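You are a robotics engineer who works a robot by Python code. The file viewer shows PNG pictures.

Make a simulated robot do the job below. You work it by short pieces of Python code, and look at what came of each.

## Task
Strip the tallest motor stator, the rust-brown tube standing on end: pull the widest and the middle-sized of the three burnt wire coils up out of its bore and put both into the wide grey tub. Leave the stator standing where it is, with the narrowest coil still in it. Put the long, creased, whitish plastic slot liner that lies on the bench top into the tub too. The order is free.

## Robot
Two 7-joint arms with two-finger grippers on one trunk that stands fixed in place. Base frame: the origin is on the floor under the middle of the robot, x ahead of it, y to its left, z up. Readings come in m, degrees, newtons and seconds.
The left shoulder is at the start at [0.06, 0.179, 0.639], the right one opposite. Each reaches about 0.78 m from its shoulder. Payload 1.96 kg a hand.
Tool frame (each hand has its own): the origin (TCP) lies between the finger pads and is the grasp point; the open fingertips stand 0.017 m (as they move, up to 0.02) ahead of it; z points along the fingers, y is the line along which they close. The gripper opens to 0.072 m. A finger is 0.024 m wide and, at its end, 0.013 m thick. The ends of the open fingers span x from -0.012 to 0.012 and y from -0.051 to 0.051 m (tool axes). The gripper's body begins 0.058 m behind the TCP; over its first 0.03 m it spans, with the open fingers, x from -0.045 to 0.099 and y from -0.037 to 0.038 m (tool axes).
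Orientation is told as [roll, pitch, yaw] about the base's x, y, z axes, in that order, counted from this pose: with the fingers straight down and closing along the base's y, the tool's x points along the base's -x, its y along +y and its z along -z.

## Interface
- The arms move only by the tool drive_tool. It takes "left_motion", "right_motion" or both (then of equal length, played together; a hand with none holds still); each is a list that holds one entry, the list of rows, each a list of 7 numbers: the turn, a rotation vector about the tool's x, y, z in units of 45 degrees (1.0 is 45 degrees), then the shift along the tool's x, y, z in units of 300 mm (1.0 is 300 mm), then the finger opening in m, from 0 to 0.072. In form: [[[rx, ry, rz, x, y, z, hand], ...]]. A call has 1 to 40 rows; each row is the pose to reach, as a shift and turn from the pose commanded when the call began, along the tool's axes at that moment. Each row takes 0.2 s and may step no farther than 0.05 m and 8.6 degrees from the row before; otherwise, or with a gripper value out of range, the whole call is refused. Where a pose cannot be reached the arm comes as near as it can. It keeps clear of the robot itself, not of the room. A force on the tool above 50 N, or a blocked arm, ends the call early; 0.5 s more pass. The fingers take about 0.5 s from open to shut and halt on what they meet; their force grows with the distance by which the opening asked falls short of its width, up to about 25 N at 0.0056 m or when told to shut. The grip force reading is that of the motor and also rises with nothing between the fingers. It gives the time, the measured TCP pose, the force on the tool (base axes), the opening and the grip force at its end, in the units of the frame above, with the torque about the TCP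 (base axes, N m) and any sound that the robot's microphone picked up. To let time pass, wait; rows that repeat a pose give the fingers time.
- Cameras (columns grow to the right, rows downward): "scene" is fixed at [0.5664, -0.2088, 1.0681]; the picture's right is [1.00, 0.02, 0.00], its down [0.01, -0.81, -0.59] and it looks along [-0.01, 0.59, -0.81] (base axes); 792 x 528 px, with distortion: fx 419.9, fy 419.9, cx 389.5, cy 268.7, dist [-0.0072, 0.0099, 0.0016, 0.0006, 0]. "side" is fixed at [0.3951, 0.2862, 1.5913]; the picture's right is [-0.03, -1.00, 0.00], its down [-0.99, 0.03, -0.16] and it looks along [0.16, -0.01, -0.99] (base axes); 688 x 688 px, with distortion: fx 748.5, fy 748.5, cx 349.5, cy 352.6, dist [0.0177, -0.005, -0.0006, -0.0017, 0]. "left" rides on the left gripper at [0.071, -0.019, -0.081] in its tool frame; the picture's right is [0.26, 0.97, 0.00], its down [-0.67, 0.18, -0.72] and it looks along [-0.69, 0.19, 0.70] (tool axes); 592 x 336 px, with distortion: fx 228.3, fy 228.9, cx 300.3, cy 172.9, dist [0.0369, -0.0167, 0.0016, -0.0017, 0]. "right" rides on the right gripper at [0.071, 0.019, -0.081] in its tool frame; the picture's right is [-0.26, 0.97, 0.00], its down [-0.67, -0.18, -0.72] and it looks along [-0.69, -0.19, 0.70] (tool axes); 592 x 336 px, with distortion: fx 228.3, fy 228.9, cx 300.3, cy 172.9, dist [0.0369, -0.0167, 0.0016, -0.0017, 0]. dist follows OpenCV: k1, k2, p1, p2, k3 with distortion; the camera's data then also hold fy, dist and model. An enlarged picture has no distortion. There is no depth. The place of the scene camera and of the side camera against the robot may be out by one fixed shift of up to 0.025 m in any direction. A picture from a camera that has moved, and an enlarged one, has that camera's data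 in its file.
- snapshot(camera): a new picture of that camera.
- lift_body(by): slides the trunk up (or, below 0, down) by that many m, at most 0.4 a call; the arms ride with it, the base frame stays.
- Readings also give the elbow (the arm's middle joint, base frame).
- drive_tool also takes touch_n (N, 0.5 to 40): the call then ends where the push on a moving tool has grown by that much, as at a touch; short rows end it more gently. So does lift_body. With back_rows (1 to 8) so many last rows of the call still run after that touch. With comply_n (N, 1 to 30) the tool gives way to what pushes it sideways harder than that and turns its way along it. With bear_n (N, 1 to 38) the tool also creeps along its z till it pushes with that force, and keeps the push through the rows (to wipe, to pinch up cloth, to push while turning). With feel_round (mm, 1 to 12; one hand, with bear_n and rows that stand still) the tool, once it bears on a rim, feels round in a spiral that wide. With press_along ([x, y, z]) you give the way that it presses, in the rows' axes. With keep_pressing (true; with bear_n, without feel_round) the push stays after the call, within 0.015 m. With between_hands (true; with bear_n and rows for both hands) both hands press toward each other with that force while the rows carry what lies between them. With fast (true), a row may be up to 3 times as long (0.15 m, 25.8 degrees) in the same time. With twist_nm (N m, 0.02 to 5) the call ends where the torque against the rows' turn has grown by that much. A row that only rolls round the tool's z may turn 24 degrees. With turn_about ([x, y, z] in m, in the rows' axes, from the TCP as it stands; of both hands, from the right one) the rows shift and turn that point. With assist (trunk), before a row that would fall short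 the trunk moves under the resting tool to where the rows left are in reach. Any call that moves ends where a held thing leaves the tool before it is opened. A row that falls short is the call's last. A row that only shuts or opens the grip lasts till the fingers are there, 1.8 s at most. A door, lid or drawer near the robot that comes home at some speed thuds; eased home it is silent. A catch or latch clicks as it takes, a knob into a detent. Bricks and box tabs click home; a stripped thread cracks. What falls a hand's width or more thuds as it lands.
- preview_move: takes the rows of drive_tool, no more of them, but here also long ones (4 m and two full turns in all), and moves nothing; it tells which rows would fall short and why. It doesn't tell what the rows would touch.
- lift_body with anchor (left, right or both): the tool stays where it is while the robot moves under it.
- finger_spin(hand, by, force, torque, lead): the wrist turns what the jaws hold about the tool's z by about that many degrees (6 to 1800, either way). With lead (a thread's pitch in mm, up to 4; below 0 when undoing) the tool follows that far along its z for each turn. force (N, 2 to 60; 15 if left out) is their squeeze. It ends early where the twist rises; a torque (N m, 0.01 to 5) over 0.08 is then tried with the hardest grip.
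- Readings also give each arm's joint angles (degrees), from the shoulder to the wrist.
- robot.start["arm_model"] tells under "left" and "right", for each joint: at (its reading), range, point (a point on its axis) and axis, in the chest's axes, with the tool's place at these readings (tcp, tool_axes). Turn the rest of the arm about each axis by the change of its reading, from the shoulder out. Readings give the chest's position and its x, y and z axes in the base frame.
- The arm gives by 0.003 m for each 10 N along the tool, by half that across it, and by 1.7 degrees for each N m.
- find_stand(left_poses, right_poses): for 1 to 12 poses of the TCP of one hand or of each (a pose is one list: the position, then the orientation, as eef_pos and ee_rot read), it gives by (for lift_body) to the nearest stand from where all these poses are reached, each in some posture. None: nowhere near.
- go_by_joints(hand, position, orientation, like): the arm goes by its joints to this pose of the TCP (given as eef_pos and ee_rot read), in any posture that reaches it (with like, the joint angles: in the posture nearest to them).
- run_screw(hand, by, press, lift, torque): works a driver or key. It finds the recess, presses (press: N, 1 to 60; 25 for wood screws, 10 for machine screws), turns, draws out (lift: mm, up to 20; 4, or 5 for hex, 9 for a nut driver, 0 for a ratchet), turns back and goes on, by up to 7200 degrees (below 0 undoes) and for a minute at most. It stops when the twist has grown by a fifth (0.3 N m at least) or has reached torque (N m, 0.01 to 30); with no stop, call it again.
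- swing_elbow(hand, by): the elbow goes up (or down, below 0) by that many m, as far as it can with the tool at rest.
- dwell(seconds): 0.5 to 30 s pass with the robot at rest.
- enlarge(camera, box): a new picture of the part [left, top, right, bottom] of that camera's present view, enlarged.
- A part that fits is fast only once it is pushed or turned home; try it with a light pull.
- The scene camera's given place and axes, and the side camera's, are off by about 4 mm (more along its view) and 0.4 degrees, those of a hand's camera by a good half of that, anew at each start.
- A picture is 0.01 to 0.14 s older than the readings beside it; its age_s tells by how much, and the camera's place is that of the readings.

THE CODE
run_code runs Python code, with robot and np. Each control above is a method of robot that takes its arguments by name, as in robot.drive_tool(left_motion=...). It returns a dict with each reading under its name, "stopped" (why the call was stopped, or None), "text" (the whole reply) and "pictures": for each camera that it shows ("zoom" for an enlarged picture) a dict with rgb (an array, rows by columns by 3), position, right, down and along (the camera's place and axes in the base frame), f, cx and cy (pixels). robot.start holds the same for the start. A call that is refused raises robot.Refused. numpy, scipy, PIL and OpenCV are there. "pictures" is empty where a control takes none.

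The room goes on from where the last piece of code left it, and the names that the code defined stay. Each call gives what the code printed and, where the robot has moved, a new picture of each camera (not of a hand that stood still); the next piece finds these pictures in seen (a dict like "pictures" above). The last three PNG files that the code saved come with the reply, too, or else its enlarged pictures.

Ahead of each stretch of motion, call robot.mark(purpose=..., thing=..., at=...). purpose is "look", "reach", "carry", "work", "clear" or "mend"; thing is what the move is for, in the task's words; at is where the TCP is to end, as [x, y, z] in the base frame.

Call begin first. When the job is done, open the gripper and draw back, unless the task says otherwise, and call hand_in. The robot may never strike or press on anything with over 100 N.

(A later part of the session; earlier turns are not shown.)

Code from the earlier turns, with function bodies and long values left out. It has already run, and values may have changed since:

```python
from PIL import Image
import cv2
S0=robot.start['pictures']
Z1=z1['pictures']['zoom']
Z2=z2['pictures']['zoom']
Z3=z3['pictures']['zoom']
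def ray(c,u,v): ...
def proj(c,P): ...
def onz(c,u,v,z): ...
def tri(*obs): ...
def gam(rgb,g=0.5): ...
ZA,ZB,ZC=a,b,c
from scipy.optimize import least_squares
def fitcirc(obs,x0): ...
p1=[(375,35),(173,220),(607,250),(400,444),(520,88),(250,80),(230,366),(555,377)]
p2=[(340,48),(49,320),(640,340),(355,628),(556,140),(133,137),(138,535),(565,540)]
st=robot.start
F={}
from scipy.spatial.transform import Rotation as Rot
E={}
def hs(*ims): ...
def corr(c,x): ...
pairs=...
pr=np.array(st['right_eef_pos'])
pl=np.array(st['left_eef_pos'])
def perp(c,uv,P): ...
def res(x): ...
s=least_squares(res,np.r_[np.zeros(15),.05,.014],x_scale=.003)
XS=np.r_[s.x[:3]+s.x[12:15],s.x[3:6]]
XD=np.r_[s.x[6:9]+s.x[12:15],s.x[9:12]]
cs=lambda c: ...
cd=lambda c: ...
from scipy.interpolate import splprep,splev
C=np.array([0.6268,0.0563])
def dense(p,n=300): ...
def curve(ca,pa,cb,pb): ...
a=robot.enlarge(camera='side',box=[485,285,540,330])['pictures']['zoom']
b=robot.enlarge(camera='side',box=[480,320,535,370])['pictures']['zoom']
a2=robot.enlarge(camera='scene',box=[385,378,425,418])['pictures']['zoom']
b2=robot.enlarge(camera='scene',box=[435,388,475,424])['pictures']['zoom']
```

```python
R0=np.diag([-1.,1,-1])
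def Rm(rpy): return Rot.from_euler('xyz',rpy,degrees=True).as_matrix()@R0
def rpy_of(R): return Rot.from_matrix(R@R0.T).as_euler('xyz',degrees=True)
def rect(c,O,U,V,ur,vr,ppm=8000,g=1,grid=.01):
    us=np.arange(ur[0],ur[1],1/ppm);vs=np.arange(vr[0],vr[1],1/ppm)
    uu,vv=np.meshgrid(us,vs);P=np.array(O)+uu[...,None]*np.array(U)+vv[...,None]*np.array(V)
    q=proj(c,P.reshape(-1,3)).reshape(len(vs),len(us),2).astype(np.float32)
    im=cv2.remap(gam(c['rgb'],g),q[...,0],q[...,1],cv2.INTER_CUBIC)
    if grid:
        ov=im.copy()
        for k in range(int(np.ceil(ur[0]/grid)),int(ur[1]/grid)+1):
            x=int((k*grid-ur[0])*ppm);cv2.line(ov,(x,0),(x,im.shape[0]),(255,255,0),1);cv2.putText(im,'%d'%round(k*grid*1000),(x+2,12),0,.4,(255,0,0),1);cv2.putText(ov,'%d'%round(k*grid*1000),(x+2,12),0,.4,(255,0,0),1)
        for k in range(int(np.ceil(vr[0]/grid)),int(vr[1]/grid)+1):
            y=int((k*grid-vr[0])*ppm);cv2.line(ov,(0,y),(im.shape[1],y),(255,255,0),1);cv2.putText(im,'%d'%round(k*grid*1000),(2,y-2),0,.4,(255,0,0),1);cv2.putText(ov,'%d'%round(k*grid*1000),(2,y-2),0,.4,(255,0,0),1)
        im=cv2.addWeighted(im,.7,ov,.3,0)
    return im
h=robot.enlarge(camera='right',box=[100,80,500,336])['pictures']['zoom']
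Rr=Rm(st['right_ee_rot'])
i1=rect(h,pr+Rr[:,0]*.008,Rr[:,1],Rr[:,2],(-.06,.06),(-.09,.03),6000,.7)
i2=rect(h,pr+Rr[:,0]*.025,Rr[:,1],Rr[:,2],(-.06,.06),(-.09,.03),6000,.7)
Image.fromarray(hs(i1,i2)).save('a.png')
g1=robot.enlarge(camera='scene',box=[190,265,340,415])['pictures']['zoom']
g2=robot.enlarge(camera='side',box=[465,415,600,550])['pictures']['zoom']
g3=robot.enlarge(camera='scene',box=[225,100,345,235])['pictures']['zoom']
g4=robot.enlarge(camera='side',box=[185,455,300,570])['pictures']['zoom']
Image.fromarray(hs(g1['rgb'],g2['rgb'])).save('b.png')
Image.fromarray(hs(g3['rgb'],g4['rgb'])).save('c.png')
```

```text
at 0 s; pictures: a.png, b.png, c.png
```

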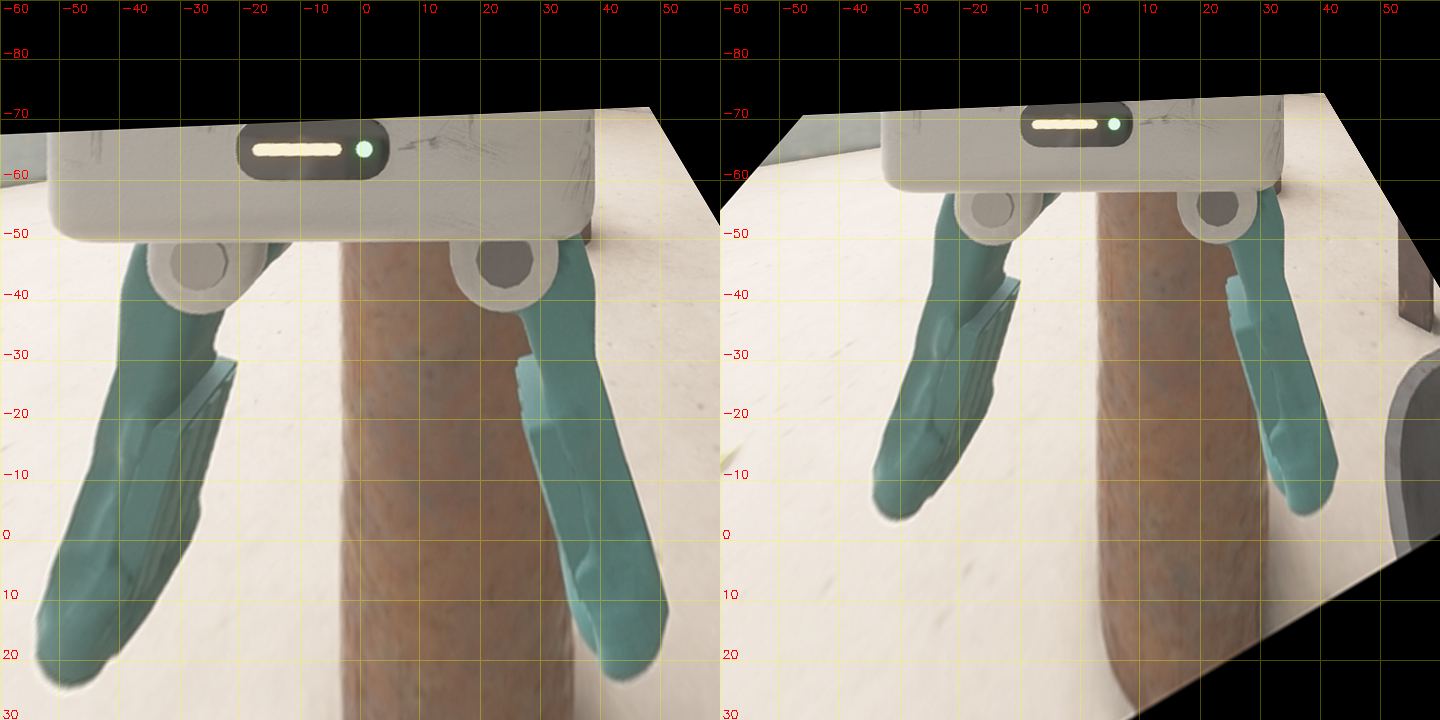

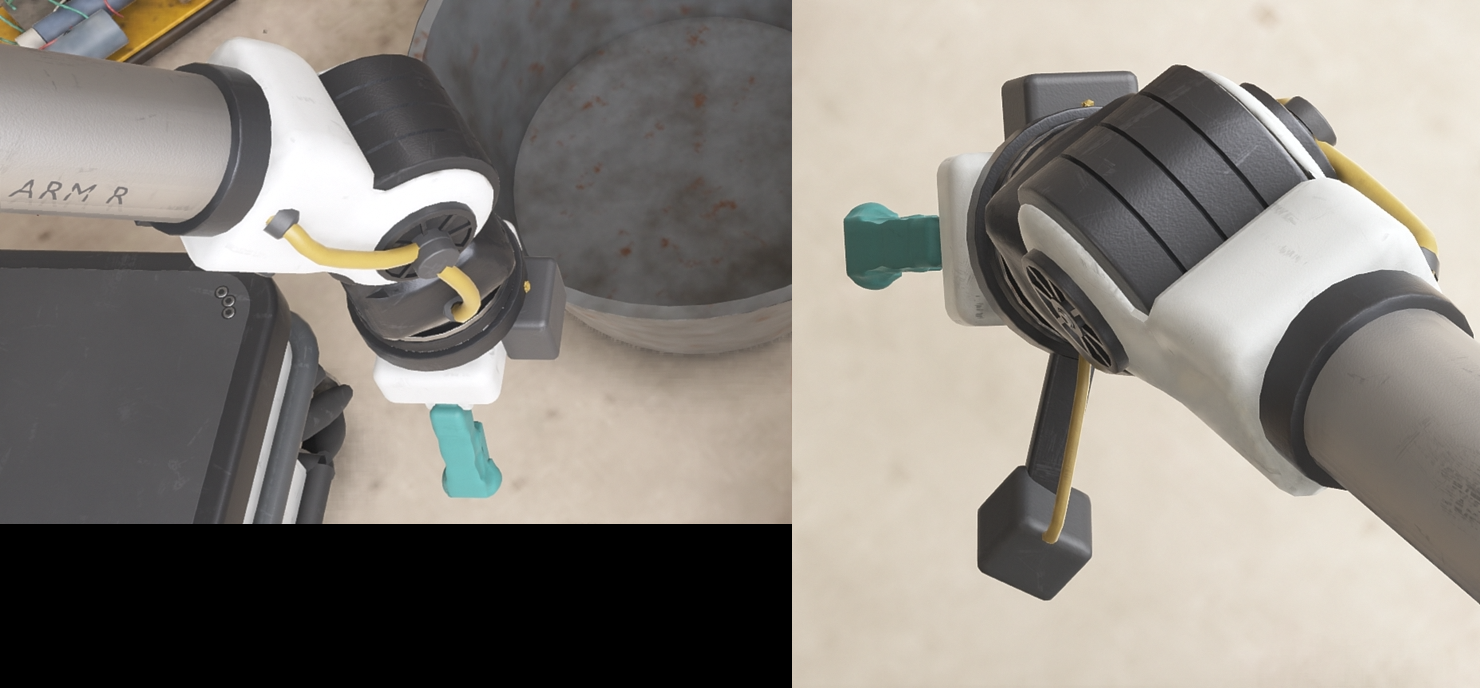

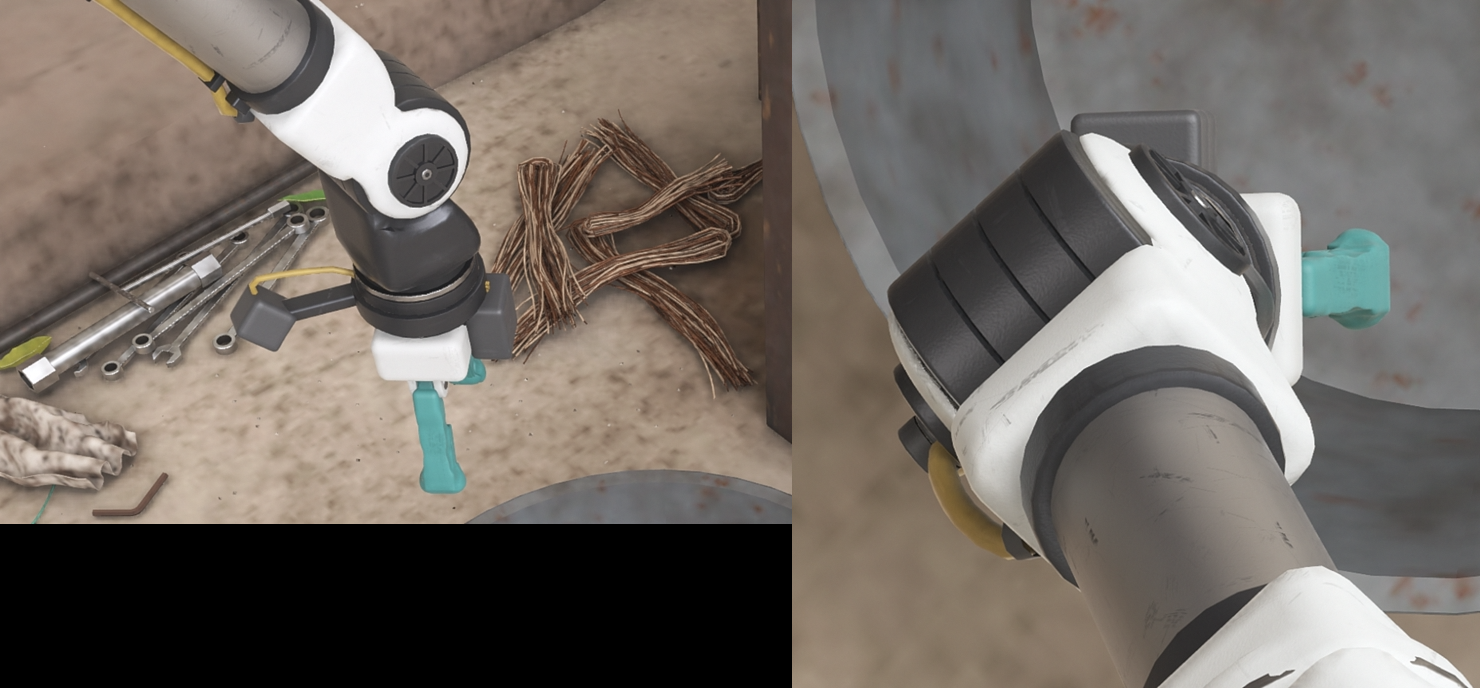

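```python
def Rzy(z,y):
    z=np.array(z,float);z/=np.linalg.norm(z);y=np.array(y,float);y-=z*(y@z);y/=np.linalg.norm(y);return np.c_[np.cross(y,z),y,z]
def pose(p,R): return [float(v) for v in p]+[float(v) for v in rpy_of(R)]
def fs(hand,*ps):
    try:
        r=robot.find_stand(**{hand+'_poses':list(ps)});return r['text']
    except robot.Refused as e: return 'REF '+str(e)
n=np.array([0.868,0.496,0])
for p in ([0.825,0.548,0.612],[0.795,0.60,0.612],[0.76,0.58,0.62],[0.72,0.56,0.62]):
  for el in (90,60,30,10):
    z=n*np.cos(np.radians(el))+np.array([0,0,-np.sin(np.radians(el))])
    print(p,el,fs('left',pose(p,Rzy(z,[-.496,.868,0]))))
for hand in('left','right'):
    print(hand,fs(hand,[0.617,0.002,0.37,0,0,-10]))
    print(hand,fs(hand,[0.617,0.002,0.37,-15,0,-10]))
```

```text
[0.825, 0.548, 0.612] 90 by: None
[0.825, 0.548, 0.612] 60 by: None
[0.825, 0.548, 0.612] 30 by: None
[0.825, 0.548, 0.612] 10 by: None
[0.795, 0.6, 0.612] 90 by: None
[0.795, 0.6, 0.612] 60 by: None
[0.795, 0.6, 0.612] 30 by: None
[0.795, 0.6, 0.612] 10 by: None
[0.76, 0.58, 0.62] 90 by: None
[0.76, 0.58, 0.62] 60 by: None
[0.76, 0.58, 0.62] 30 by: None
[0.76, 0.58, 0.62] 10 by: None
[0.72, 0.56, 0.62] 90 by: None
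[0.72, 0.56, 0.62] 60 by: None
[0.72, 0.56, 0.62] 30 by: None
[0.72, 0.56, 0.62] 10 by: None
left by: None
left by: None
right by: None
right by: None
at 0 s; pictures: scene, side
```

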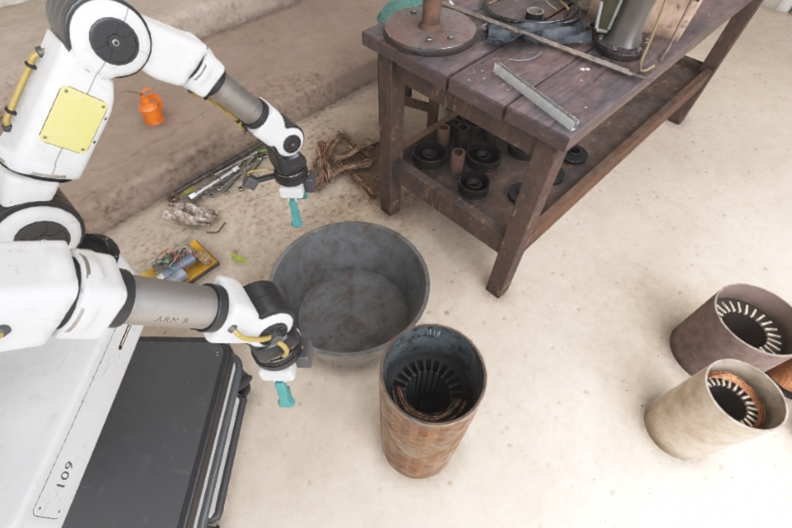

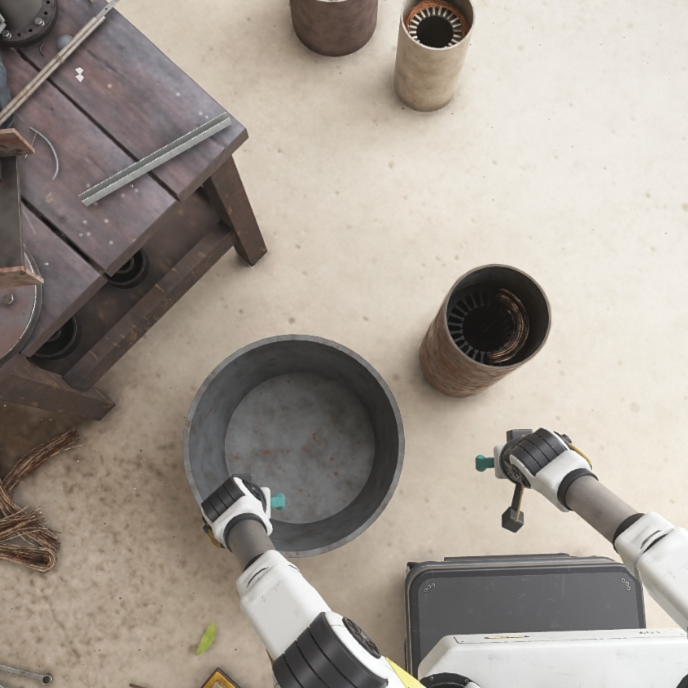

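```python
import time
CMD={'left':(pl.copy(),Rm(st['left_ee_rot'])),'right':(pr.copy(),Rm(st['right_ee_rot']))}
def row(p0,Ra,p,R,g):
    return [float(v) for v in np.r_[Rot.from_matrix(Ra.T@R).as_rotvec(degrees=True)/45,Ra.T@(np.array(p)-p0)/.3,g]]
def pv(hand,wps):
    p0,Ra=CMD[hand]
    try: return robot.preview_move(**{hand+'_motion':[[row(p0,Ra,p,R,g) for p,R,g in wps]]})['text']
    except robot.Refused as e: return 'REF '+str(e)
t=time.time()
for x in (0.45,0.55,0.58,0.60):
    print(x,fs('left',[x,0.002,0.37,0,0,-10]),fs('right',[x,0.002,0.37,0,0,-10]))
print(time.time()-t)
print(pv('right',[([0.617,0.002,0.5],Rm([0,0,-10]),.03),([0.617,0.002,0.37],Rm([0,0,-10]),.03)]))
z=n*np.cos(np.radians(10))+np.array([0,0,-np.sin(np.radians(10))])
print(pv('left',[([0.795,0.6,0.612],Rzy(z,[-.496,.868,0]),.03)]))
print(pv('left',[([0.825,0.548,0.612],Rm([0,0,-60]),.03)]))
print([m for m in dir(robot) if not m.startswith('_')])
```

```text
0.45 by: None by: 0.0
0.55 by: -0.1 by: -0.1
0.58 by: -0.1 by: -0.1
0.6 by: None by: None
0.4482557773590088
right hand would fall short: row 1, 2 (row 1: joint 6 at its end (1 is at the shoulder); short by 0.114 m and 5.0 degrees; the last pose is in reach with the trunk moved by -0.05 m; with assist the robot looks for a place from which the rows are in reach)
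left hand would fall short: row 1 (row 1: the arm is stretched; short by 0.099 m and 16.0 degrees; no clear posture reaches the last pose from here; with assist the robot looks for a place from which the rows are in reach)
left hand would fall short: row 1 (row 1: joint 6 at its end (1 is at the shoulder); short by 0.397 m and 45.0 degrees; no clear posture reaches the last pose from here; with assist the robot looks for a place from which the rows are in reach)
['Refused', 'start']
at 0 s; pictures: scene, side
```

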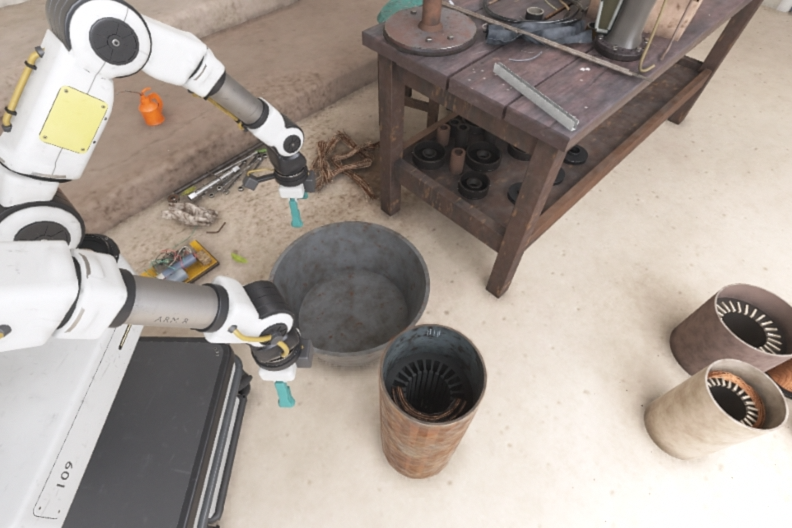

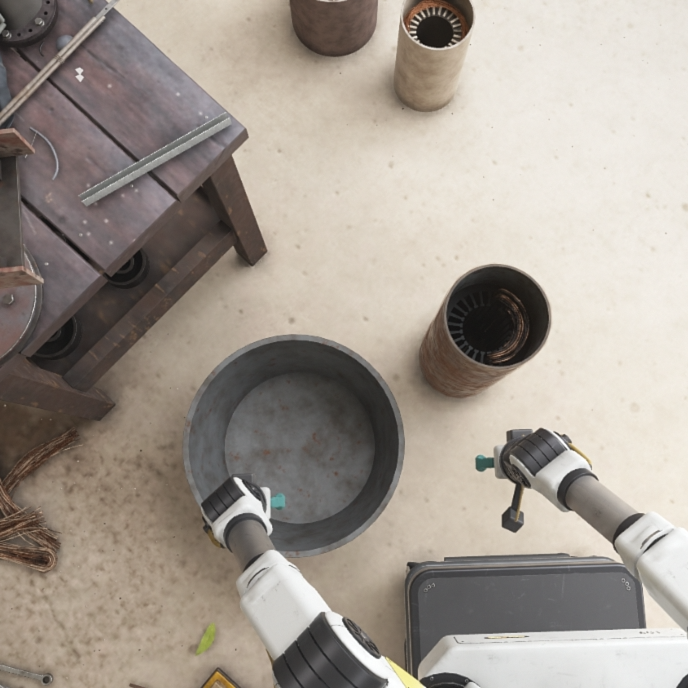

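```python
AM=st['arm_model']
CH=np.array(st['chest position']);CA=np.array(st['chest axes']).T
def fk(hand,q,ch=None,pts=False):
    m=AM[hand];R=np.eye(3);t=np.zeros(3);P=[]
    if ch is None: ch=CH
    for i in range(7):
        a=np.array(m['axis'][i]);a=a/np.linalg.norm(a);p=np.array(m['point'][i])
        P.append(ch+CA@(R@p+t))
        Ri=Rot.from_rotvec(a*np.radians(q[i]-m['at'][i])).as_matrix()
        t=R@(p-Ri@p)+t;R=R@Ri
    p=ch+CA@(R@np.array(m['tcp'])+t);Rt=CA@R@np.array(m['tool_axes']).T
    return (p,Rt,np.array(P)) if pts else (p,Rt)
print(fk('left',st['left_joint angles']))
for j4 in (2,5,8,10,15,20,25,30,35,40,50):
    q=list(st['left_joint angles']);q[3]=j4;P=fk('left',q,pts=True)[2];print(j4,round(np.linalg.norm(P[5]-P[1]),4),end='; ')
print()
def oncyl(c,u,v,r):
    o,d=ray(c,u,v);w=o[:2]-C;A=d[:2]@d[:2];B=2*w@d[:2];Cc=w@w-r*r;D=B*B-4*A*Cc
    if D<0:return None
    P=o+d*(-B+np.sqrt(D))/2/A;return np.round(P,4),round(np.degrees(np.arctan2(P[1]-C[1],P[0]-C[0])))
for nm,uv in [('wide inner',(330,170)),('wide inner',(400,225)),('wide inner',(455,340)),('mid',(370,235)),('mid',(410,280)),('mid',(432,340)),('narrow',(420,360)),('narrow',(422,400))]:
    print(nm,oncyl(cd(ZB),*uv,.046),oncyl(cd(ZB),*uv,.048))
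for uv in [(638,199),(404,432),(150,684),(420,0)]:
    P=onz(cd(Z3),*uv,0.5985);print(np.round(P,4),np.hypot(P[0]-.06,P[1]-.179))
bz=robot.enlarge(camera='side',box=[0,0,380,380])['pictures']['zoom']
bs=robot.enlarge(camera='scene',box=[350,0,680,218])['pictures']['zoom']
i1=rect(cd(bz),[0,0,.5985],[0,-1,0],[-1,0,0],(-.9,-.35),(-1.08,-.5),1500,1,.05)
i2=rect(cs(bs),[0,0,.5985],[0,-1,0],[-1,0,0],(-.9,-.35),(-1.08,-.5),1500,1,.05)
Image.fromarray(hs(i1,i2)).save('a.png');Image.fromarray(hs(bz['rgb'],bs['rgb'])).save('b.png')
```

```text
(array([0.34835063, 0.45244292, 0.38991515]), array([[-1.00000209e+00, -1.65678179e-03, -7.30248477e-04],
       [-1.66395809e-03,  1.00000197e+00,  2.12804036e-04],
       [ 7.30013641e-04,  2.14134669e-04, -1.00000674e+00]]))
2 0.5841; 5 0.5854; 8 0.5864; 10 0.5868; 15 0.587; 20 0.5862; 25 0.5842; 30 0.5811; 35 0.5769; 40 0.5716; 50 0.5578; 
wide inner (array([0.6672, 0.0342, 0.3547]), -29) (array([0.6687, 0.0328, 0.348 ]), -29)
wide inner (array([0.6553, 0.0202, 0.3533]), -52) (array([0.6567, 0.0188, 0.3469]), -51)
wide inner (array([0.6306, 0.0105, 0.3534]), -85) (array([0.6322, 0.0086, 0.3454]), -84)
mid (array([0.6577, 0.0222, 0.3333]), -48) (array([0.6591, 0.0208, 0.3268]), -48)
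mid (array([0.6471, 0.015 , 0.3361]), -64) (array([0.6485, 0.0135, 0.3293]), -63)
mid (array([0.6345, 0.0109, 0.3346]), -80) (array([0.636 , 0.0092, 0.3269]), -79)
narrow (array([0.6329, 0.0107, 0.3211]), -82) (array([0.6344, 0.0089, 0.3131]), -81)
narrow (array([0.6246, 0.0104, 0.3188]), -93) (array([0.6263, 0.0083, 0.3097]), -91)
[0.8708 0.4263 0.5985] 0.8476637840759665
[0.7748 0.5209 0.5985] 0.7923591186782599
[0.6741 0.6205 0.5985] 0.7563464048403018
[0.9609 0.515  0.5985] 0.961488281889753
at 0 s; pictures: a.png, b.png
```

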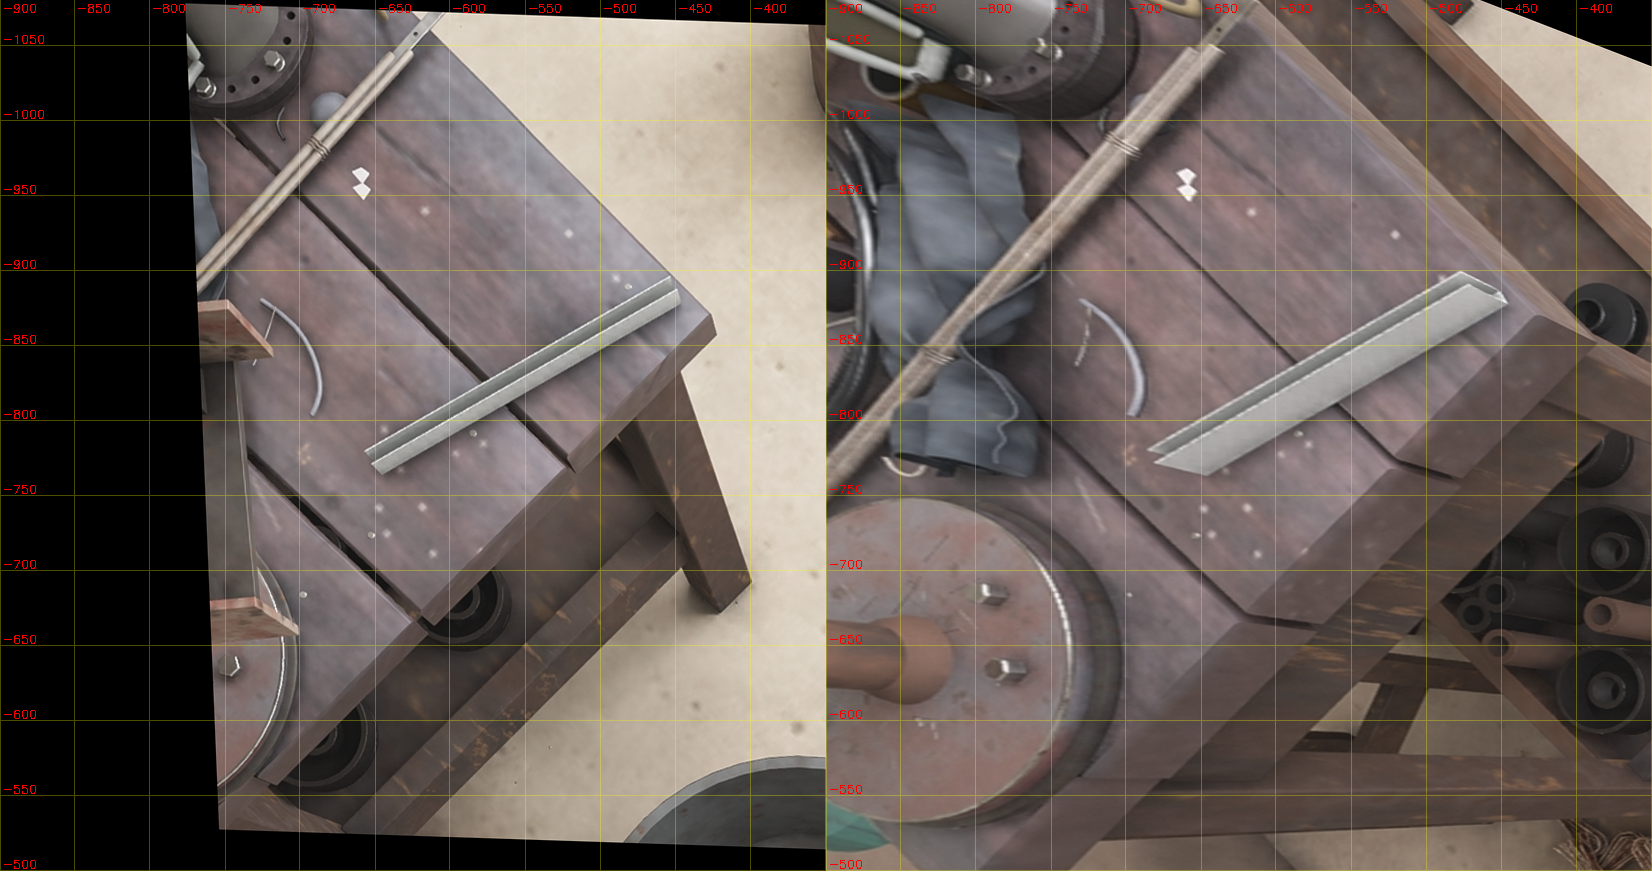

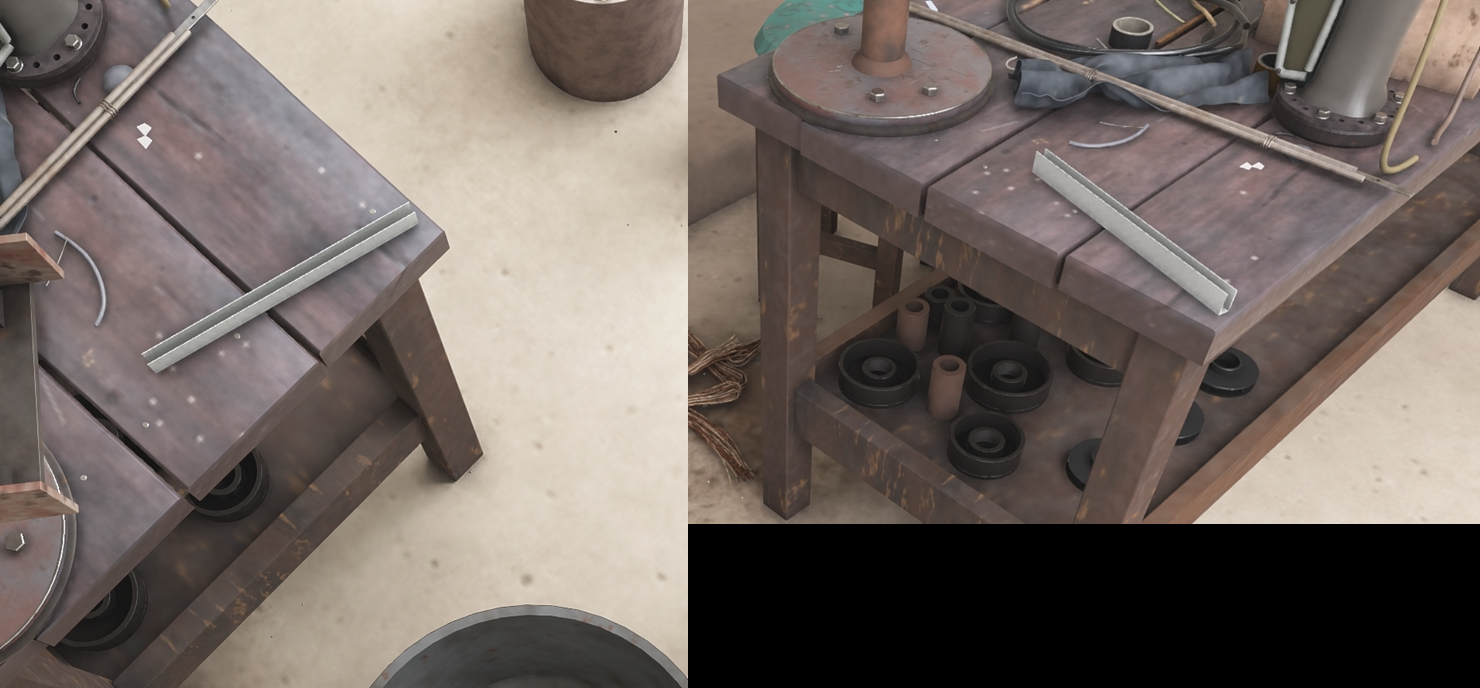

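```python
import itertools
def boxpts(lo,hi,n=6):
    P=[];lo=np.array(lo);hi=np.array(hi)
    for ax in range(3):
        o=[i for i in range(3) if i!=ax]
        for a,b in itertools.product((0,1),(0,1)):
            for t in np.linspace(0,1,n):
                p=np.zeros(3);p[ax]=t;p[o[0]]=a;p[o[1]]=b;P.append(lo+p*(hi-lo))
    return np.array(P)
def ring(r,z,n=36):
    a=np.linspace(0,2*np.pi,n,endpoint=False);return np.c_[r*np.cos(a),r*np.sin(a),np.full(n,z)]
def body(hand):
    s=-1 if hand=='left' else 1
    Rc=np.array([[-.26*s,.97,0],[-.67,-.18*s,-.72],[-.69,-.19*s,.70]]).T
    cc=np.array([.071,.019*s,-.081])-Rc[:,2]*.012
    return {'white':boxpts([-.025,-.034,-.088],[.025,.034,-.058]),
     'box':boxpts([-.045,-.018,-.108],[-.025,.018,-.062]),
     'ring':np.vstack([ring(.038,-.088),ring(.038,-.1),ring(.038,-.12)]),
     'cam':boxpts([-.012]*3,[.012]*3)@Rc.T+cc,
     'stalk':np.vstack([np.linspace([.036,.0097*s+dy,-.091],cc+[0,dy,.005],10) for dy in(-.005,.005)])}
ims=[]
for c,hand,p in [(cs(g1),'right',pr),(cd(g2),'right',pr),(cs(g3),'left',pl),(cd(g4),'left',pl)]:
    im=c['rgb'].copy()
    for (k,B),col in zip(body(hand).items(),[(255,0,0),(0,255,0),(0,128,255),(255,0,255),(255,255,0)]):
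        for q in proj(c,B@R0.T+p): cv2.circle(im,(int(q[0]),int(q[1])),1,col,-1)
    ims.append(im)
Image.fromarray(hs(*ims[:2])).save('a.png');Image.fromarray(hs(*ims[2:])).save('b.png')
e=robot.enlarge(camera='side',box=[0,110,200,310])['pictures']['zoom'];Image.fromarray(gam(e['rgb'],.7)).save('c.png');ZR=e
```

```text
at 0 s; pictures: a.png, b.png, c.png
```

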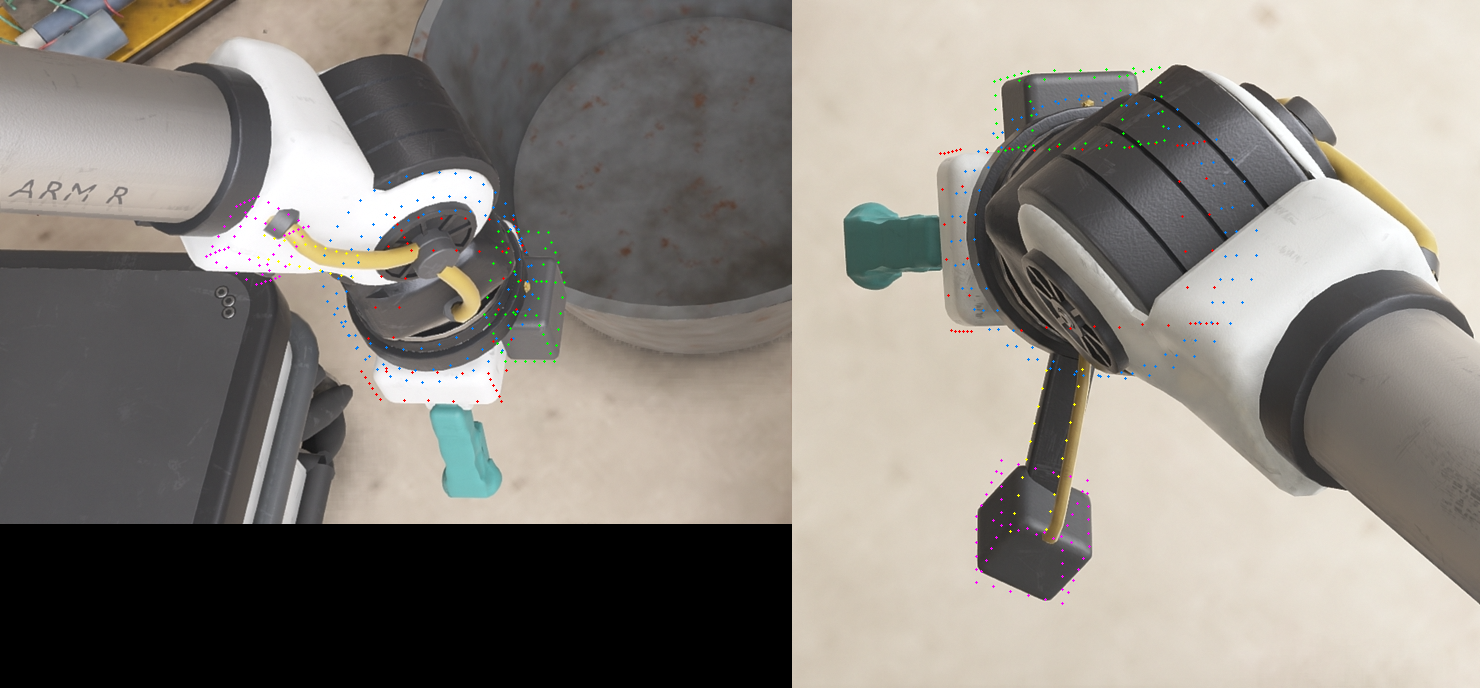

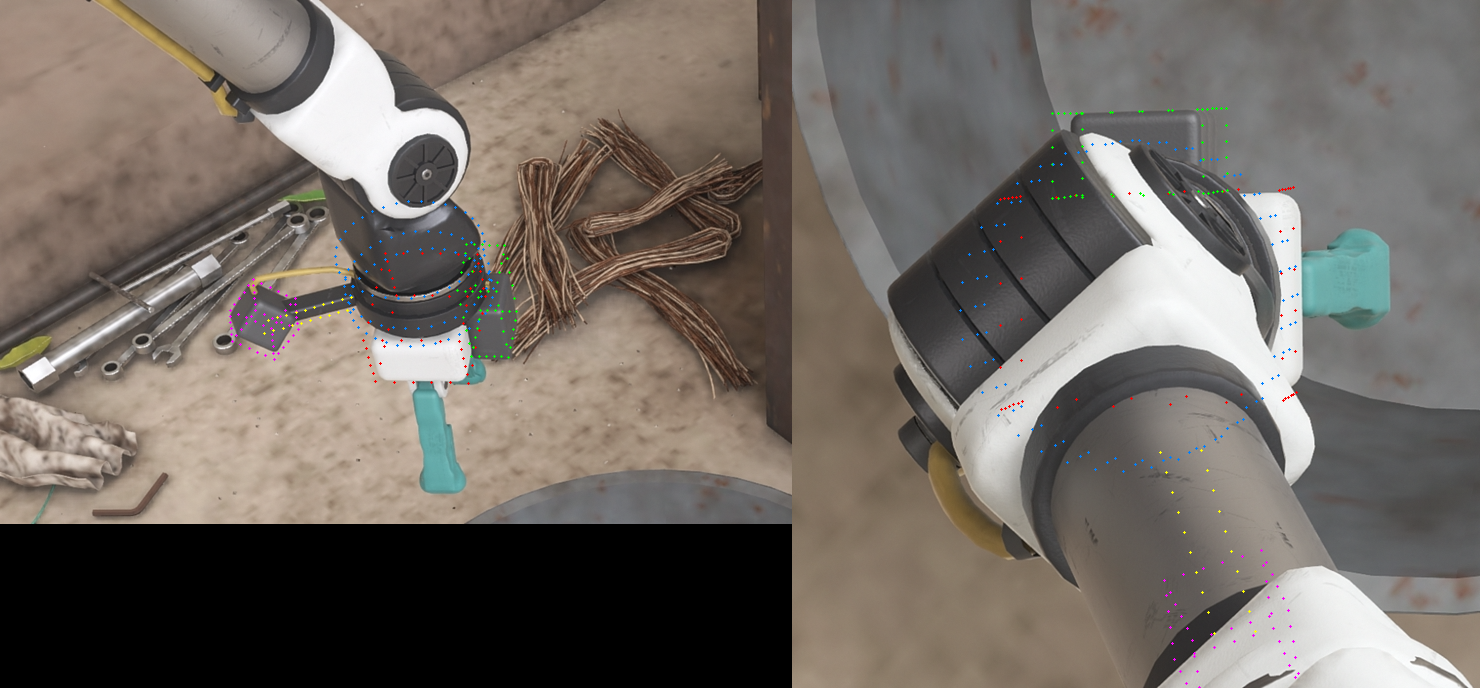

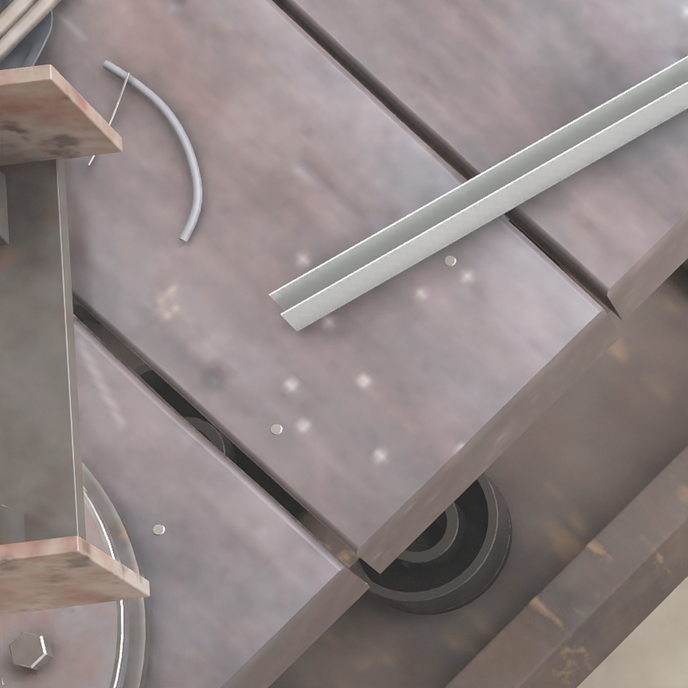

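```python
SH={'left':np.array([.059,.179]),'right':np.array([.06,-.1785])}
RIM=.4304
def tubeclear(P):
    r=np.hypot(P[:,0]-C[0],P[:,1]-C[1]);dr=np.abs(r-.082)-.002;dz=P[:,2]-RIM
    return np.where(dz>0,np.hypot(np.maximum(dr,0),dz),np.where(r>.082,np.maximum(-(r-.08),dz),dr))
def graspR(a,th,ph,flip,psi=0):
    a=np.radians(a);er=np.array([np.cos(a),np.sin(a),0]);et=np.array([-np.sin(a),np.cos(a),0])
    z=np.array([0,0,-1.])+np.tan(np.radians(th))*er+np.tan(np.radians(ph))*et
    y=(er if flip else -er); y=Rot.from_euler('z',psi,degrees=True).apply(y)
    tt=np.cross([0,0,1],y); yy=np.cross(z,tt); yy*=np.sign(yy@y)
    return Rzy(z,yy),er
def grasp(a,th,ph,flip,zc,rc=.055,d=.011,psi=0):
    R,er=graspR(a,th,ph,flip,psi);Pc=np.r_[C,zc]+rc*er;return Pc-R[:,2]*d,R
BB={h:body(h) for h in('left','right')}
def evalg(hand,p,R):
    cl={k:round(float(tubeclear(B@R.T+p).min()),4) for k,B in BB[hand].items()}
    w=p-R[:,2]*.188
    return cl,float(np.linalg.norm(w[:2]-SH[hand]))
for zc in(.358,.342):
  for hand in('left','right'):
    for flip in(0,1):
        L=[]
        for a in(-100,-110,-120,-130):
            for th in range(0,31,3):
                for ph in range(-24,25,3):
                    p,R=grasp(a,th,ph,flip,zc);cl,d=evalg(hand,p,R)
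                    if d<.572:L.append((min(cl.values()),a,th,ph,round(d,3),cl))
        L.sort(key=lambda t:-t[0]);print(zc,hand,flip)
        for l in L[:2]:print('  ',l)
        for thm in (6,12,18):
            M=[l for l in L if l[2]<=thm and l[1]==-100]
            if M:print('   th<=',thm,M[0])
```

```text
0.358 left 0
   (0.0098, -100, 21, 3, 0.571, {'white': 0.0118, 'box': 0.0194, 'ring': 0.0363, 'cam': 0.0098, 'stalk': 0.0194})
   (0.0096, -100, 21, 6, 0.561, {'white': 0.0096, 'box': 0.0227, 'ring': 0.0318, 'cam': 0.0097, 'stalk': 0.0164})
   th<= 6 (-0.0032, -100, 6, 6, 0.563, {'white': -0.0032, 'box': 0.0082, 'ring': 0.024, 'cam': 0.0191, 'stalk': 0.0207})
   th<= 12 (0.001, -100, 12, 3, 0.571, {'white': 0.001, 'box': 0.0109, 'ring': 0.0303, 'cam': 0.0152, 'stalk': 0.0222})
   th<= 18 (0.0081, -100, 18, 3, 0.571, {'white': 0.0081, 'box': 0.0166, 'ring': 0.0345, 'cam': 0.0116, 'stalk': 0.0205})
0.358 left 1
   (0.0091, -100, 24, 9, 0.552, {'white': 0.011, 'box': 0.0091, 'ring': 0.028, 'cam': 0.0105, 'stalk': 0.0195})
   (0.0091, -110, 24, 9, 0.557, {'white': 0.011, 'box': 0.0091, 'ring': 0.028, 'cam': 0.0105, 'stalk': 0.0195})
   th<= 6 (-0.0032, -100, 6, 6, 0.563, {'white': -0.0032, 'box': -0.003, 'ring': 0.024, 'cam': 0.0169, 'stalk': 0.0288})
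   th<= 12 (0.001, -100, 12, 3, 0.571, {'white': 0.001, 'box': 0.0044, 'ring': 0.0303, 'cam': 0.0093, 'stalk': 0.02})
   th<= 18 (0.0061, -100, 18, 6, 0.561, {'white': 0.0061, 'box': 0.0071, 'ring': 0.0302, 'cam': 0.0117, 'stalk': 0.0202})
0.358 right 0
   (-0.0031, -130, 3, 3, 0.569, {'white': -0.0031, 'box': 0.0037, 'ring': 0.0256, 'cam': 0.0051, 'stalk': 0.0176})
   (-0.0034, -120, 0, 0, 0.571, {'white': -0.0034, 'box': 0.0006, 'ring': 0.0266, 'cam': 0.011, 'stalk': 0.023})
   th<= 6 (-0.0057, -100, 6, 9, 0.569, {'white': -0.0049, 'box': 0.011, 'ring': 0.0207, 'cam': -0.0057, 'stalk': 0.0099})
   th<= 12 (-0.0057, -100, 6, 9, 0.569, {'white': -0.0049, 'box': 0.011, 'ring': 0.0207, 'cam': -0.0057, 'stalk': 0.0099})
   th<= 18 (-0.0057, -100, 6, 9, 0.569, {'white': -0.0049, 'box': 0.011, 'ring': 0.0207, 'cam': -0.0057, 'stalk': 0.0099})
0.358 right 1
   (-0.0031, -130, 3, 3, 0.569, {'white': -0.0031, 'box': -0.001, 'ring': 0.0256, 'cam': 0.021, 'stalk': 0.029})
   (-0.0034, -120, 0, 0, 0.571, {'white': -0.0034, 'box': 0.0006, 'ring': 0.0266, 'cam': 0.0226, 'stalk': 0.0265})
   th<= 6 (-0.0058, -100, 6, 9, 0.569, {'white': -0.0049, 'box': -0.0058, 'ring': 0.0207, 'cam': 0.0234, 'stalk': 0.035})
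   th<= 12 (-0.0042, -100, 12, 12, 0.572, {'white': -0.0042, 'box': -0.0038, 'ring': 0.0186, 'cam': 0.0259, 'stalk': 0.0384})
   th<= 18 (-0.0041, -100, 15, 15, 0.569, {'white': -0.0033, 'box': -0.0041, 'ring': 0.0149, 'cam': 0.0297, 'stalk': 0.0422})
0.342 left 0
   (-0.0046, -130, 9, 0, 0.57, {'white': -0.0017, 'box': 0.0039, 'ring': 0.0155, 'cam': -0.0046, 'stalk': 0.0099})
   (-0.0053, -120, 6, 0, 0.571, {'white': -0.0053, 'box': 0.0007, 'ring': 0.0133, 'cam': -0.0045, 'stalk': 0.0103})
   th<= 6 (-0.0134, -100, 6, 6, 0.563, {'white': -0.008, 'box': 0.0053, 'ring': 0.0086, 'cam': -0.0134, 'stalk': -0.0005})
   th<= 12 (-0.0091, -100, 12, 3, 0.571, {'white': 0.0005, 'box': 0.0097, 'ring': 0.0167, 'cam': -0.0091, 'stalk': 0.0063})
   th<= 18 (-0.0091, -100, 12, 3, 0.571, {'white': 0.0005, 'box': 0.0097, 'ring': 0.0167, 'cam': -0.0091, 'stalk': 0.0063})
0.342 left 1
   (0.0053, -100, 27, 15, 0.534, {'white': 0.0098, 'box': 0.0053, 'ring': 0.0161, 'cam': 0.0059, 'stalk': 0.0219})
   (0.0053, -110, 27, 15, 0.541, {'white': 0.0098, 'box': 0.0053, 'ring': 0.0161, 'cam': 0.0059, 'stalk': 0.0219})
   th<= 6 (-0.008, -100, 6, 6, 0.563, {'white': -0.008, 'box': -0.0041, 'ring': 0.0086, 'cam': 0.0016, 'stalk': 0.0137})
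   th<= 12 (-0.0011, -100, 12, 6, 0.561, {'white': -0.0011, 'box': 0.0016, 'ring': 0.0137, 'cam': 0.0021, 'stalk': 0.0125})
   th<= 18 (0.0041, -100, 18, 9, 0.551, {'white': 0.0041, 'box': 0.0041, 'ring': 0.0163, 'cam': 0.0064, 'stalk': 0.0164})
0.342 right 0
   (-0.0102, -130, 3, 3, 0.569, {'white': -0.0101, 'box': -0.0004, 'ring': 0.0097, 'cam': -0.0102, 'stalk': 0.0023})
   (-0.0124, -120, 0, 0, 0.571, {'white': -0.0124, 'box': -0.0058, 'ring': 0.0106, 'cam': -0.005, 'stalk': 0.007})
   th<= 6 (-0.0148, -100, 0, 6, 0.568, {'white': -0.0148, 'box': -0.0019, 'ring': 0.0063, 'cam': -0.0141, 'stalk': -0.0018})
   th<= 12 (-0.0148, -100, 0, 6, 0.568, {'white': -0.0148, 'box': -0.0019, 'ring': 0.0063, 'cam': -0.0141, 'stalk': -0.0018})
   th<= 18 (-0.0148, -100, 0, 6, 0.568, {'white': -0.0148, 'box': -0.0019, 'ring': 0.0063, 'cam': -0.0141, 'stalk': -0.0018})
0.342 right 1
   (-0.0046, -100, 12, 12, 0.572, {'white': -0.0046, 'box': -0.004, 'ring': 0.0057, 'cam': 0.0102, 'stalk': 0.0226})
   (-0.0046, -100, 15, 15, 0.569, {'white': -0.0033, 'box': -0.0046, 'ring': 0.0041, 'cam': 0.0152, 'stalk': 0.0273})
   th<= 6 (-0.0094, -100, 6, 9, 0.569, {'white': -0.0094, 'box': -0.0067, 'ring': 0.0054, 'cam': 0.0079, 'stalk': 0.019})
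   th<= 12 (-0.0046, -100, 12, 12, 0.572, {'white': -0.0046, 'box': -0.004, 'ring': 0.0057, 'cam': 0.0102, 'stalk': 0.0226})
   th<= 18 (-0.0046, -100, 12, 12, 0.572, {'white': -0.0046, 'box': -0.004, 'ring': 0.0057, 'cam': 0.0102, 'stalk': 0.0226})
at 0 s; pictures: none, as the robot has not moved
```

```python
def _rv(a,t):
    K=np.array([[0,-a[2],a[1]],[a[2],0,-a[0]],[-a[1],a[0],0]]);return np.eye(3)+np.sin(t)*K+(1-np.cos(t))*K@K
_M={h:dict(ax=[np.array(a)/np.linalg.norm(a) for a in AM[h]['axis']],pt=np.array(AM[h]['point']),at=np.array(AM[h]['at']),tcp=np.array(AM[h]['tcp']),ta=np.array(AM[h]['tool_axes']).T,rg=np.array(AM[h]['range'])) for h in AM}
def fk(hand,q,ch=None,pts=False):
    m=_M[hand];R=np.eye(3);t=np.zeros(3);P=[]
    if ch is None: ch=CH
    for i in range(7):
        p=m['pt'][i];P.append(ch+CA@(R@p+t));Ri=_rv(m['ax'][i],np.radians(q[i]-m['at'][i]));t=R@(p-Ri@p)+t;R=R@Ri
    p=ch+CA@(R@m['tcp']+t);Rt=CA@R@m['ta']
    return (p,Rt,np.array(P)) if pts else (p,Rt)
def ik(hand,p,R,q0,dz=0,w=1e-5,j3=None):
    rg=_M[hand]['rg'];ch=CH+[0,0,dz];q0=np.clip(q0,rg[:,0]+.1,rg[:,1]-.1)
    def f(q):
        a,b=fk(hand,q,ch);return np.r_[a-p,.15*(b-R).ravel(),w*(q-q0),0 if j3 is None else (q[2]-j3)*1e-3]
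    s=least_squares(f,q0,bounds=(rg[:,0],rg[:,1]),max_nfev=60);return s.x,np.linalg.norm(s.fun[:12])
def sweep(p,R,dz=0,j3s=(-120,-90,-60,-30,0,30,60,90,120)):
    az=np.degrees(np.arctan2(p[1]-.179,p[0]-.06))
    for j3 in j3s:
        seenq=[]
        for j5,j6 in((0,30),(130,-60),(-130,-60)):
            for j7 in(-100,100):
                q,e=ik('left',p,R,[az,70,j3,50,j5,j6,j7],dz,1e-6,j3)
                if e<.001 and abs(q[2]-j3)<3 and not any(np.abs(q-s).max()<5 for s in seenq):
                    seenq.append(q);print('  ',np.round(q).astype(int),np.round(fk('left',q,CH+[0,0,dz],True)[2][3],2))
pg,Rg=grasp(-100,18,9,1,.358)
print(pg,rpy_of(Rg));sweep(pg,Rg)
print('pre');sweep(pg+[0,0.01,.11],Rg)
# coil frame at grasp: apex contact point, u=concave dir, l=legs dir
def coilpose(az_legs,beta,concave_up=True):
    a=np.radians(az_legs);b=np.radians(beta);hz=np.array([np.cos(a),np.sin(a),0])
    l=hz*np.sin(b)+np.array([0,0,-np.cos(b)]);u=hz*np.cos(b)+np.array([0,0,np.sin(b)])
    return Rzy(l,u if concave_up else -u)
Rc0=Rzy([0,0,-1],[np.cos(np.radians(80)),np.sin(np.radians(80)),0])
TUB=np.array([.449,.3995,0])
for az in(60,90):
    Rc=coilpose(az,60);R=Rc@Rc0.T@Rg
    tip=TUB+.12*np.array([np.cos(np.radians(az)),np.sin(np.radians(az)),0])+[0,0,.02]
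    p=tip-Rc@np.array([0,.047,.255])-R[:,2]*.011
    print('tub',az,np.round(p,3),np.round(p-R[:,2]*.188,3));sweep(p,R,-.05)
for cu in(True,False):
    Rc=coilpose(28,47,cu);R=Rc@Rc0.T@Rg;p=np.array([.825,.59,.603])-Rc@np.array([0,.047,.255])-R[:,2]*.011
    print('rake',cu,np.round(p,3),np.round(p-R[:,2]*.188,3));sweep(p,R,(p-R[:,2]*.188)[2]-.639)
```

```text
[0.61621945 0.00573029 0.36834492] [ 18.189761     8.14402585 172.66508132]
   [ -35  115 -120   50  -33  -91  -14] [0.28 0.06 0.54]
   [-39 101 -90  50 -62 -82 -23] [0.29 0.04 0.59]
   [-35  86 -60  50 -92 -69 -26] [0.3  0.05 0.64]
   [ -25   76  -30   50 -123  -57  -22] [0.31 0.08 0.67]
   [-12  73   0  50  23  50 169] [0.32 0.12 0.69]
   [ -12   73    0   50 -157  -50  -11] [0.32 0.12 0.69]
   [  2  76  32  50 164 -49   5] [0.33 0.17 0.67]
   [ 12  86  60  50 129 -56  17] [0.33 0.2  0.64]
   [ 16 101  90  50  95 -68  23] [0.32 0.22 0.59]
   [ 12 115 120  50  66 -80  21] [0.31 0.2  0.54]
pre
   [ -36  104 -120   56  -40 -103  -15] [0.29 0.05 0.59]
   [-41  88 -90  56 -72 -91 -23] [0.29 0.03 0.65]
   [ -36   72  -60   56 -102  -76  -24] [0.29 0.05 0.71]
   [ -25   62  -30   56 -131  -65  -18] [0.3  0.09 0.74]
   [ -11   58    0   56 -159  -59   -8] [0.3  0.13 0.75]
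   [ 15  72  60  56 137 -63  18] [0.32 0.22 0.71]
   [ 19  88  90  56 104 -75  26] [0.33 0.23 0.65]
   [ 15 104 120  56  73 -90  26] [0.32 0.22 0.59]
tub 60 [0.382 0.286 0.115] [0.295 0.193 0.253]
   [-44 101 -30 105  31 -26 168] [0.26 0.01 0.51]
   [ -44  101  -30  105 -149   26  -12] [0.26 0.01 0.51]
   [   3   87    0  105 -144   52  -69] [0.33 0.19 0.57]
   [  3  87   0 105  36 -52 111] [0.33 0.19 0.57]
   [ 51 101  30 105  16 -72  67] [0.24 0.37 0.51]
tub 90 [0.447 0.268 0.115] [0.419 0.143 0.253]
   [ -59  122  -60   80 -108  -34   -5] [0.2  0.01 0.43]
   [ -33   97  -30   80  -28   21 -122] [0.29 0.05 0.52]
   [-33  97 -30  80 152 -21  58] [0.29 0.05 0.52]
   [ -6  90   0  80 -86  42 -96] [0.33 0.15 0.55]
   [ -6  90   0  80  94 -42  84] [0.33 0.15 0.55]
   [ 22  97  30  80  63 -67  78] [0.31 0.26 0.52]
   [ 48 122  60  80  25 -88  56] [0.23 0.32 0.43]
rake True [0.627 0.486 0.752] [0.534 0.469 0.915]
   [   8  105 -120   51  -40  -80 -115] [0.32 0.24 0.86]
   [   4   90  -90   51  -68  -69 -124] [0.33 0.23 0.91]
   [   8   75  -60   51  -97  -56 -125] [0.32 0.24 0.97]
   [  18   66  -30   51 -129  -45 -119] [0.3  0.28 1.  ]
   [ 18  66 -30  51  51  45  61] [0.3  0.28 1.  ]
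   [  31   62    0   51 -164  -39 -106] [0.28 0.31 1.01]
   [31 62  0 51 16 39 74] [0.28 0.31 1.01]
   [ 45  66  30  51 -22  40  91] [0.26 0.35 1.  ]
   [ 45  66  30  51 158 -40 -89] [0.26 0.35 1.  ]
   [ 55  75  60  51 121 -47 -76] [0.24 0.38 0.97]
   [ 55  75  60  51 -59  47 104] [0.24 0.38 0.97]
   [ 59  90  90  51  88 -60 -72] [0.23 0.39 0.91]
   [ 55 105 120  51  60 -73 -75] [0.24 0.38 0.86]
rake False [0.681 0.511 0.816] [0.545 0.408 0.894]
   [  -3  108 -120   62  137   42 -111] [0.32 0.19 0.83]
   [  -3  108 -120   62  -43  -42   69] [0.32 0.19 0.83]
   [  -8   90  -90   62  121   29 -129] [0.33 0.18 0.89]
   [ -8  90 -90  62 -59 -29  51] [0.33 0.18 0.89]
   [  -3   72  -60   62  108   14 -147] [0.32 0.19 0.96]
   [ -3  72 -60  62 -72 -14  33] [0.32 0.19 0.96]
   [  9  60 -30  62 -29  -1 -37] [0.3  0.24 1.  ]
   [  9  60 -30  62 152   1 143] [0.3  0.24 1.  ]
   [  25   57    0   62 -106   11   17] [0.28 0.28 1.01]
   [  25   57    0   62   74  -11 -163] [0.28 0.28 1.01]
   [  41   60   30   62 -115   23    3] [0.26 0.33 1.  ]
   [  54   72   60   62 -128   35  -12] [0.24 0.37 0.96]
   [ 54  72  60  62  52 -35 168] [0.24 0.37 0.96]
   [  58   90   90   62 -145   46  -30] [0.23 0.39 0.89]
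   [ 58  90  90  62  35 -46 150] [0.23 0.39 0.89]
   [  54  108  120   62 -163   54  -49] [0.24 0.37 0.83]
   [ 54 108 120  62  17 -54 131] [0.24 0.37 0.83]
at 0 s; pictures: none, as the robot has not moved
```

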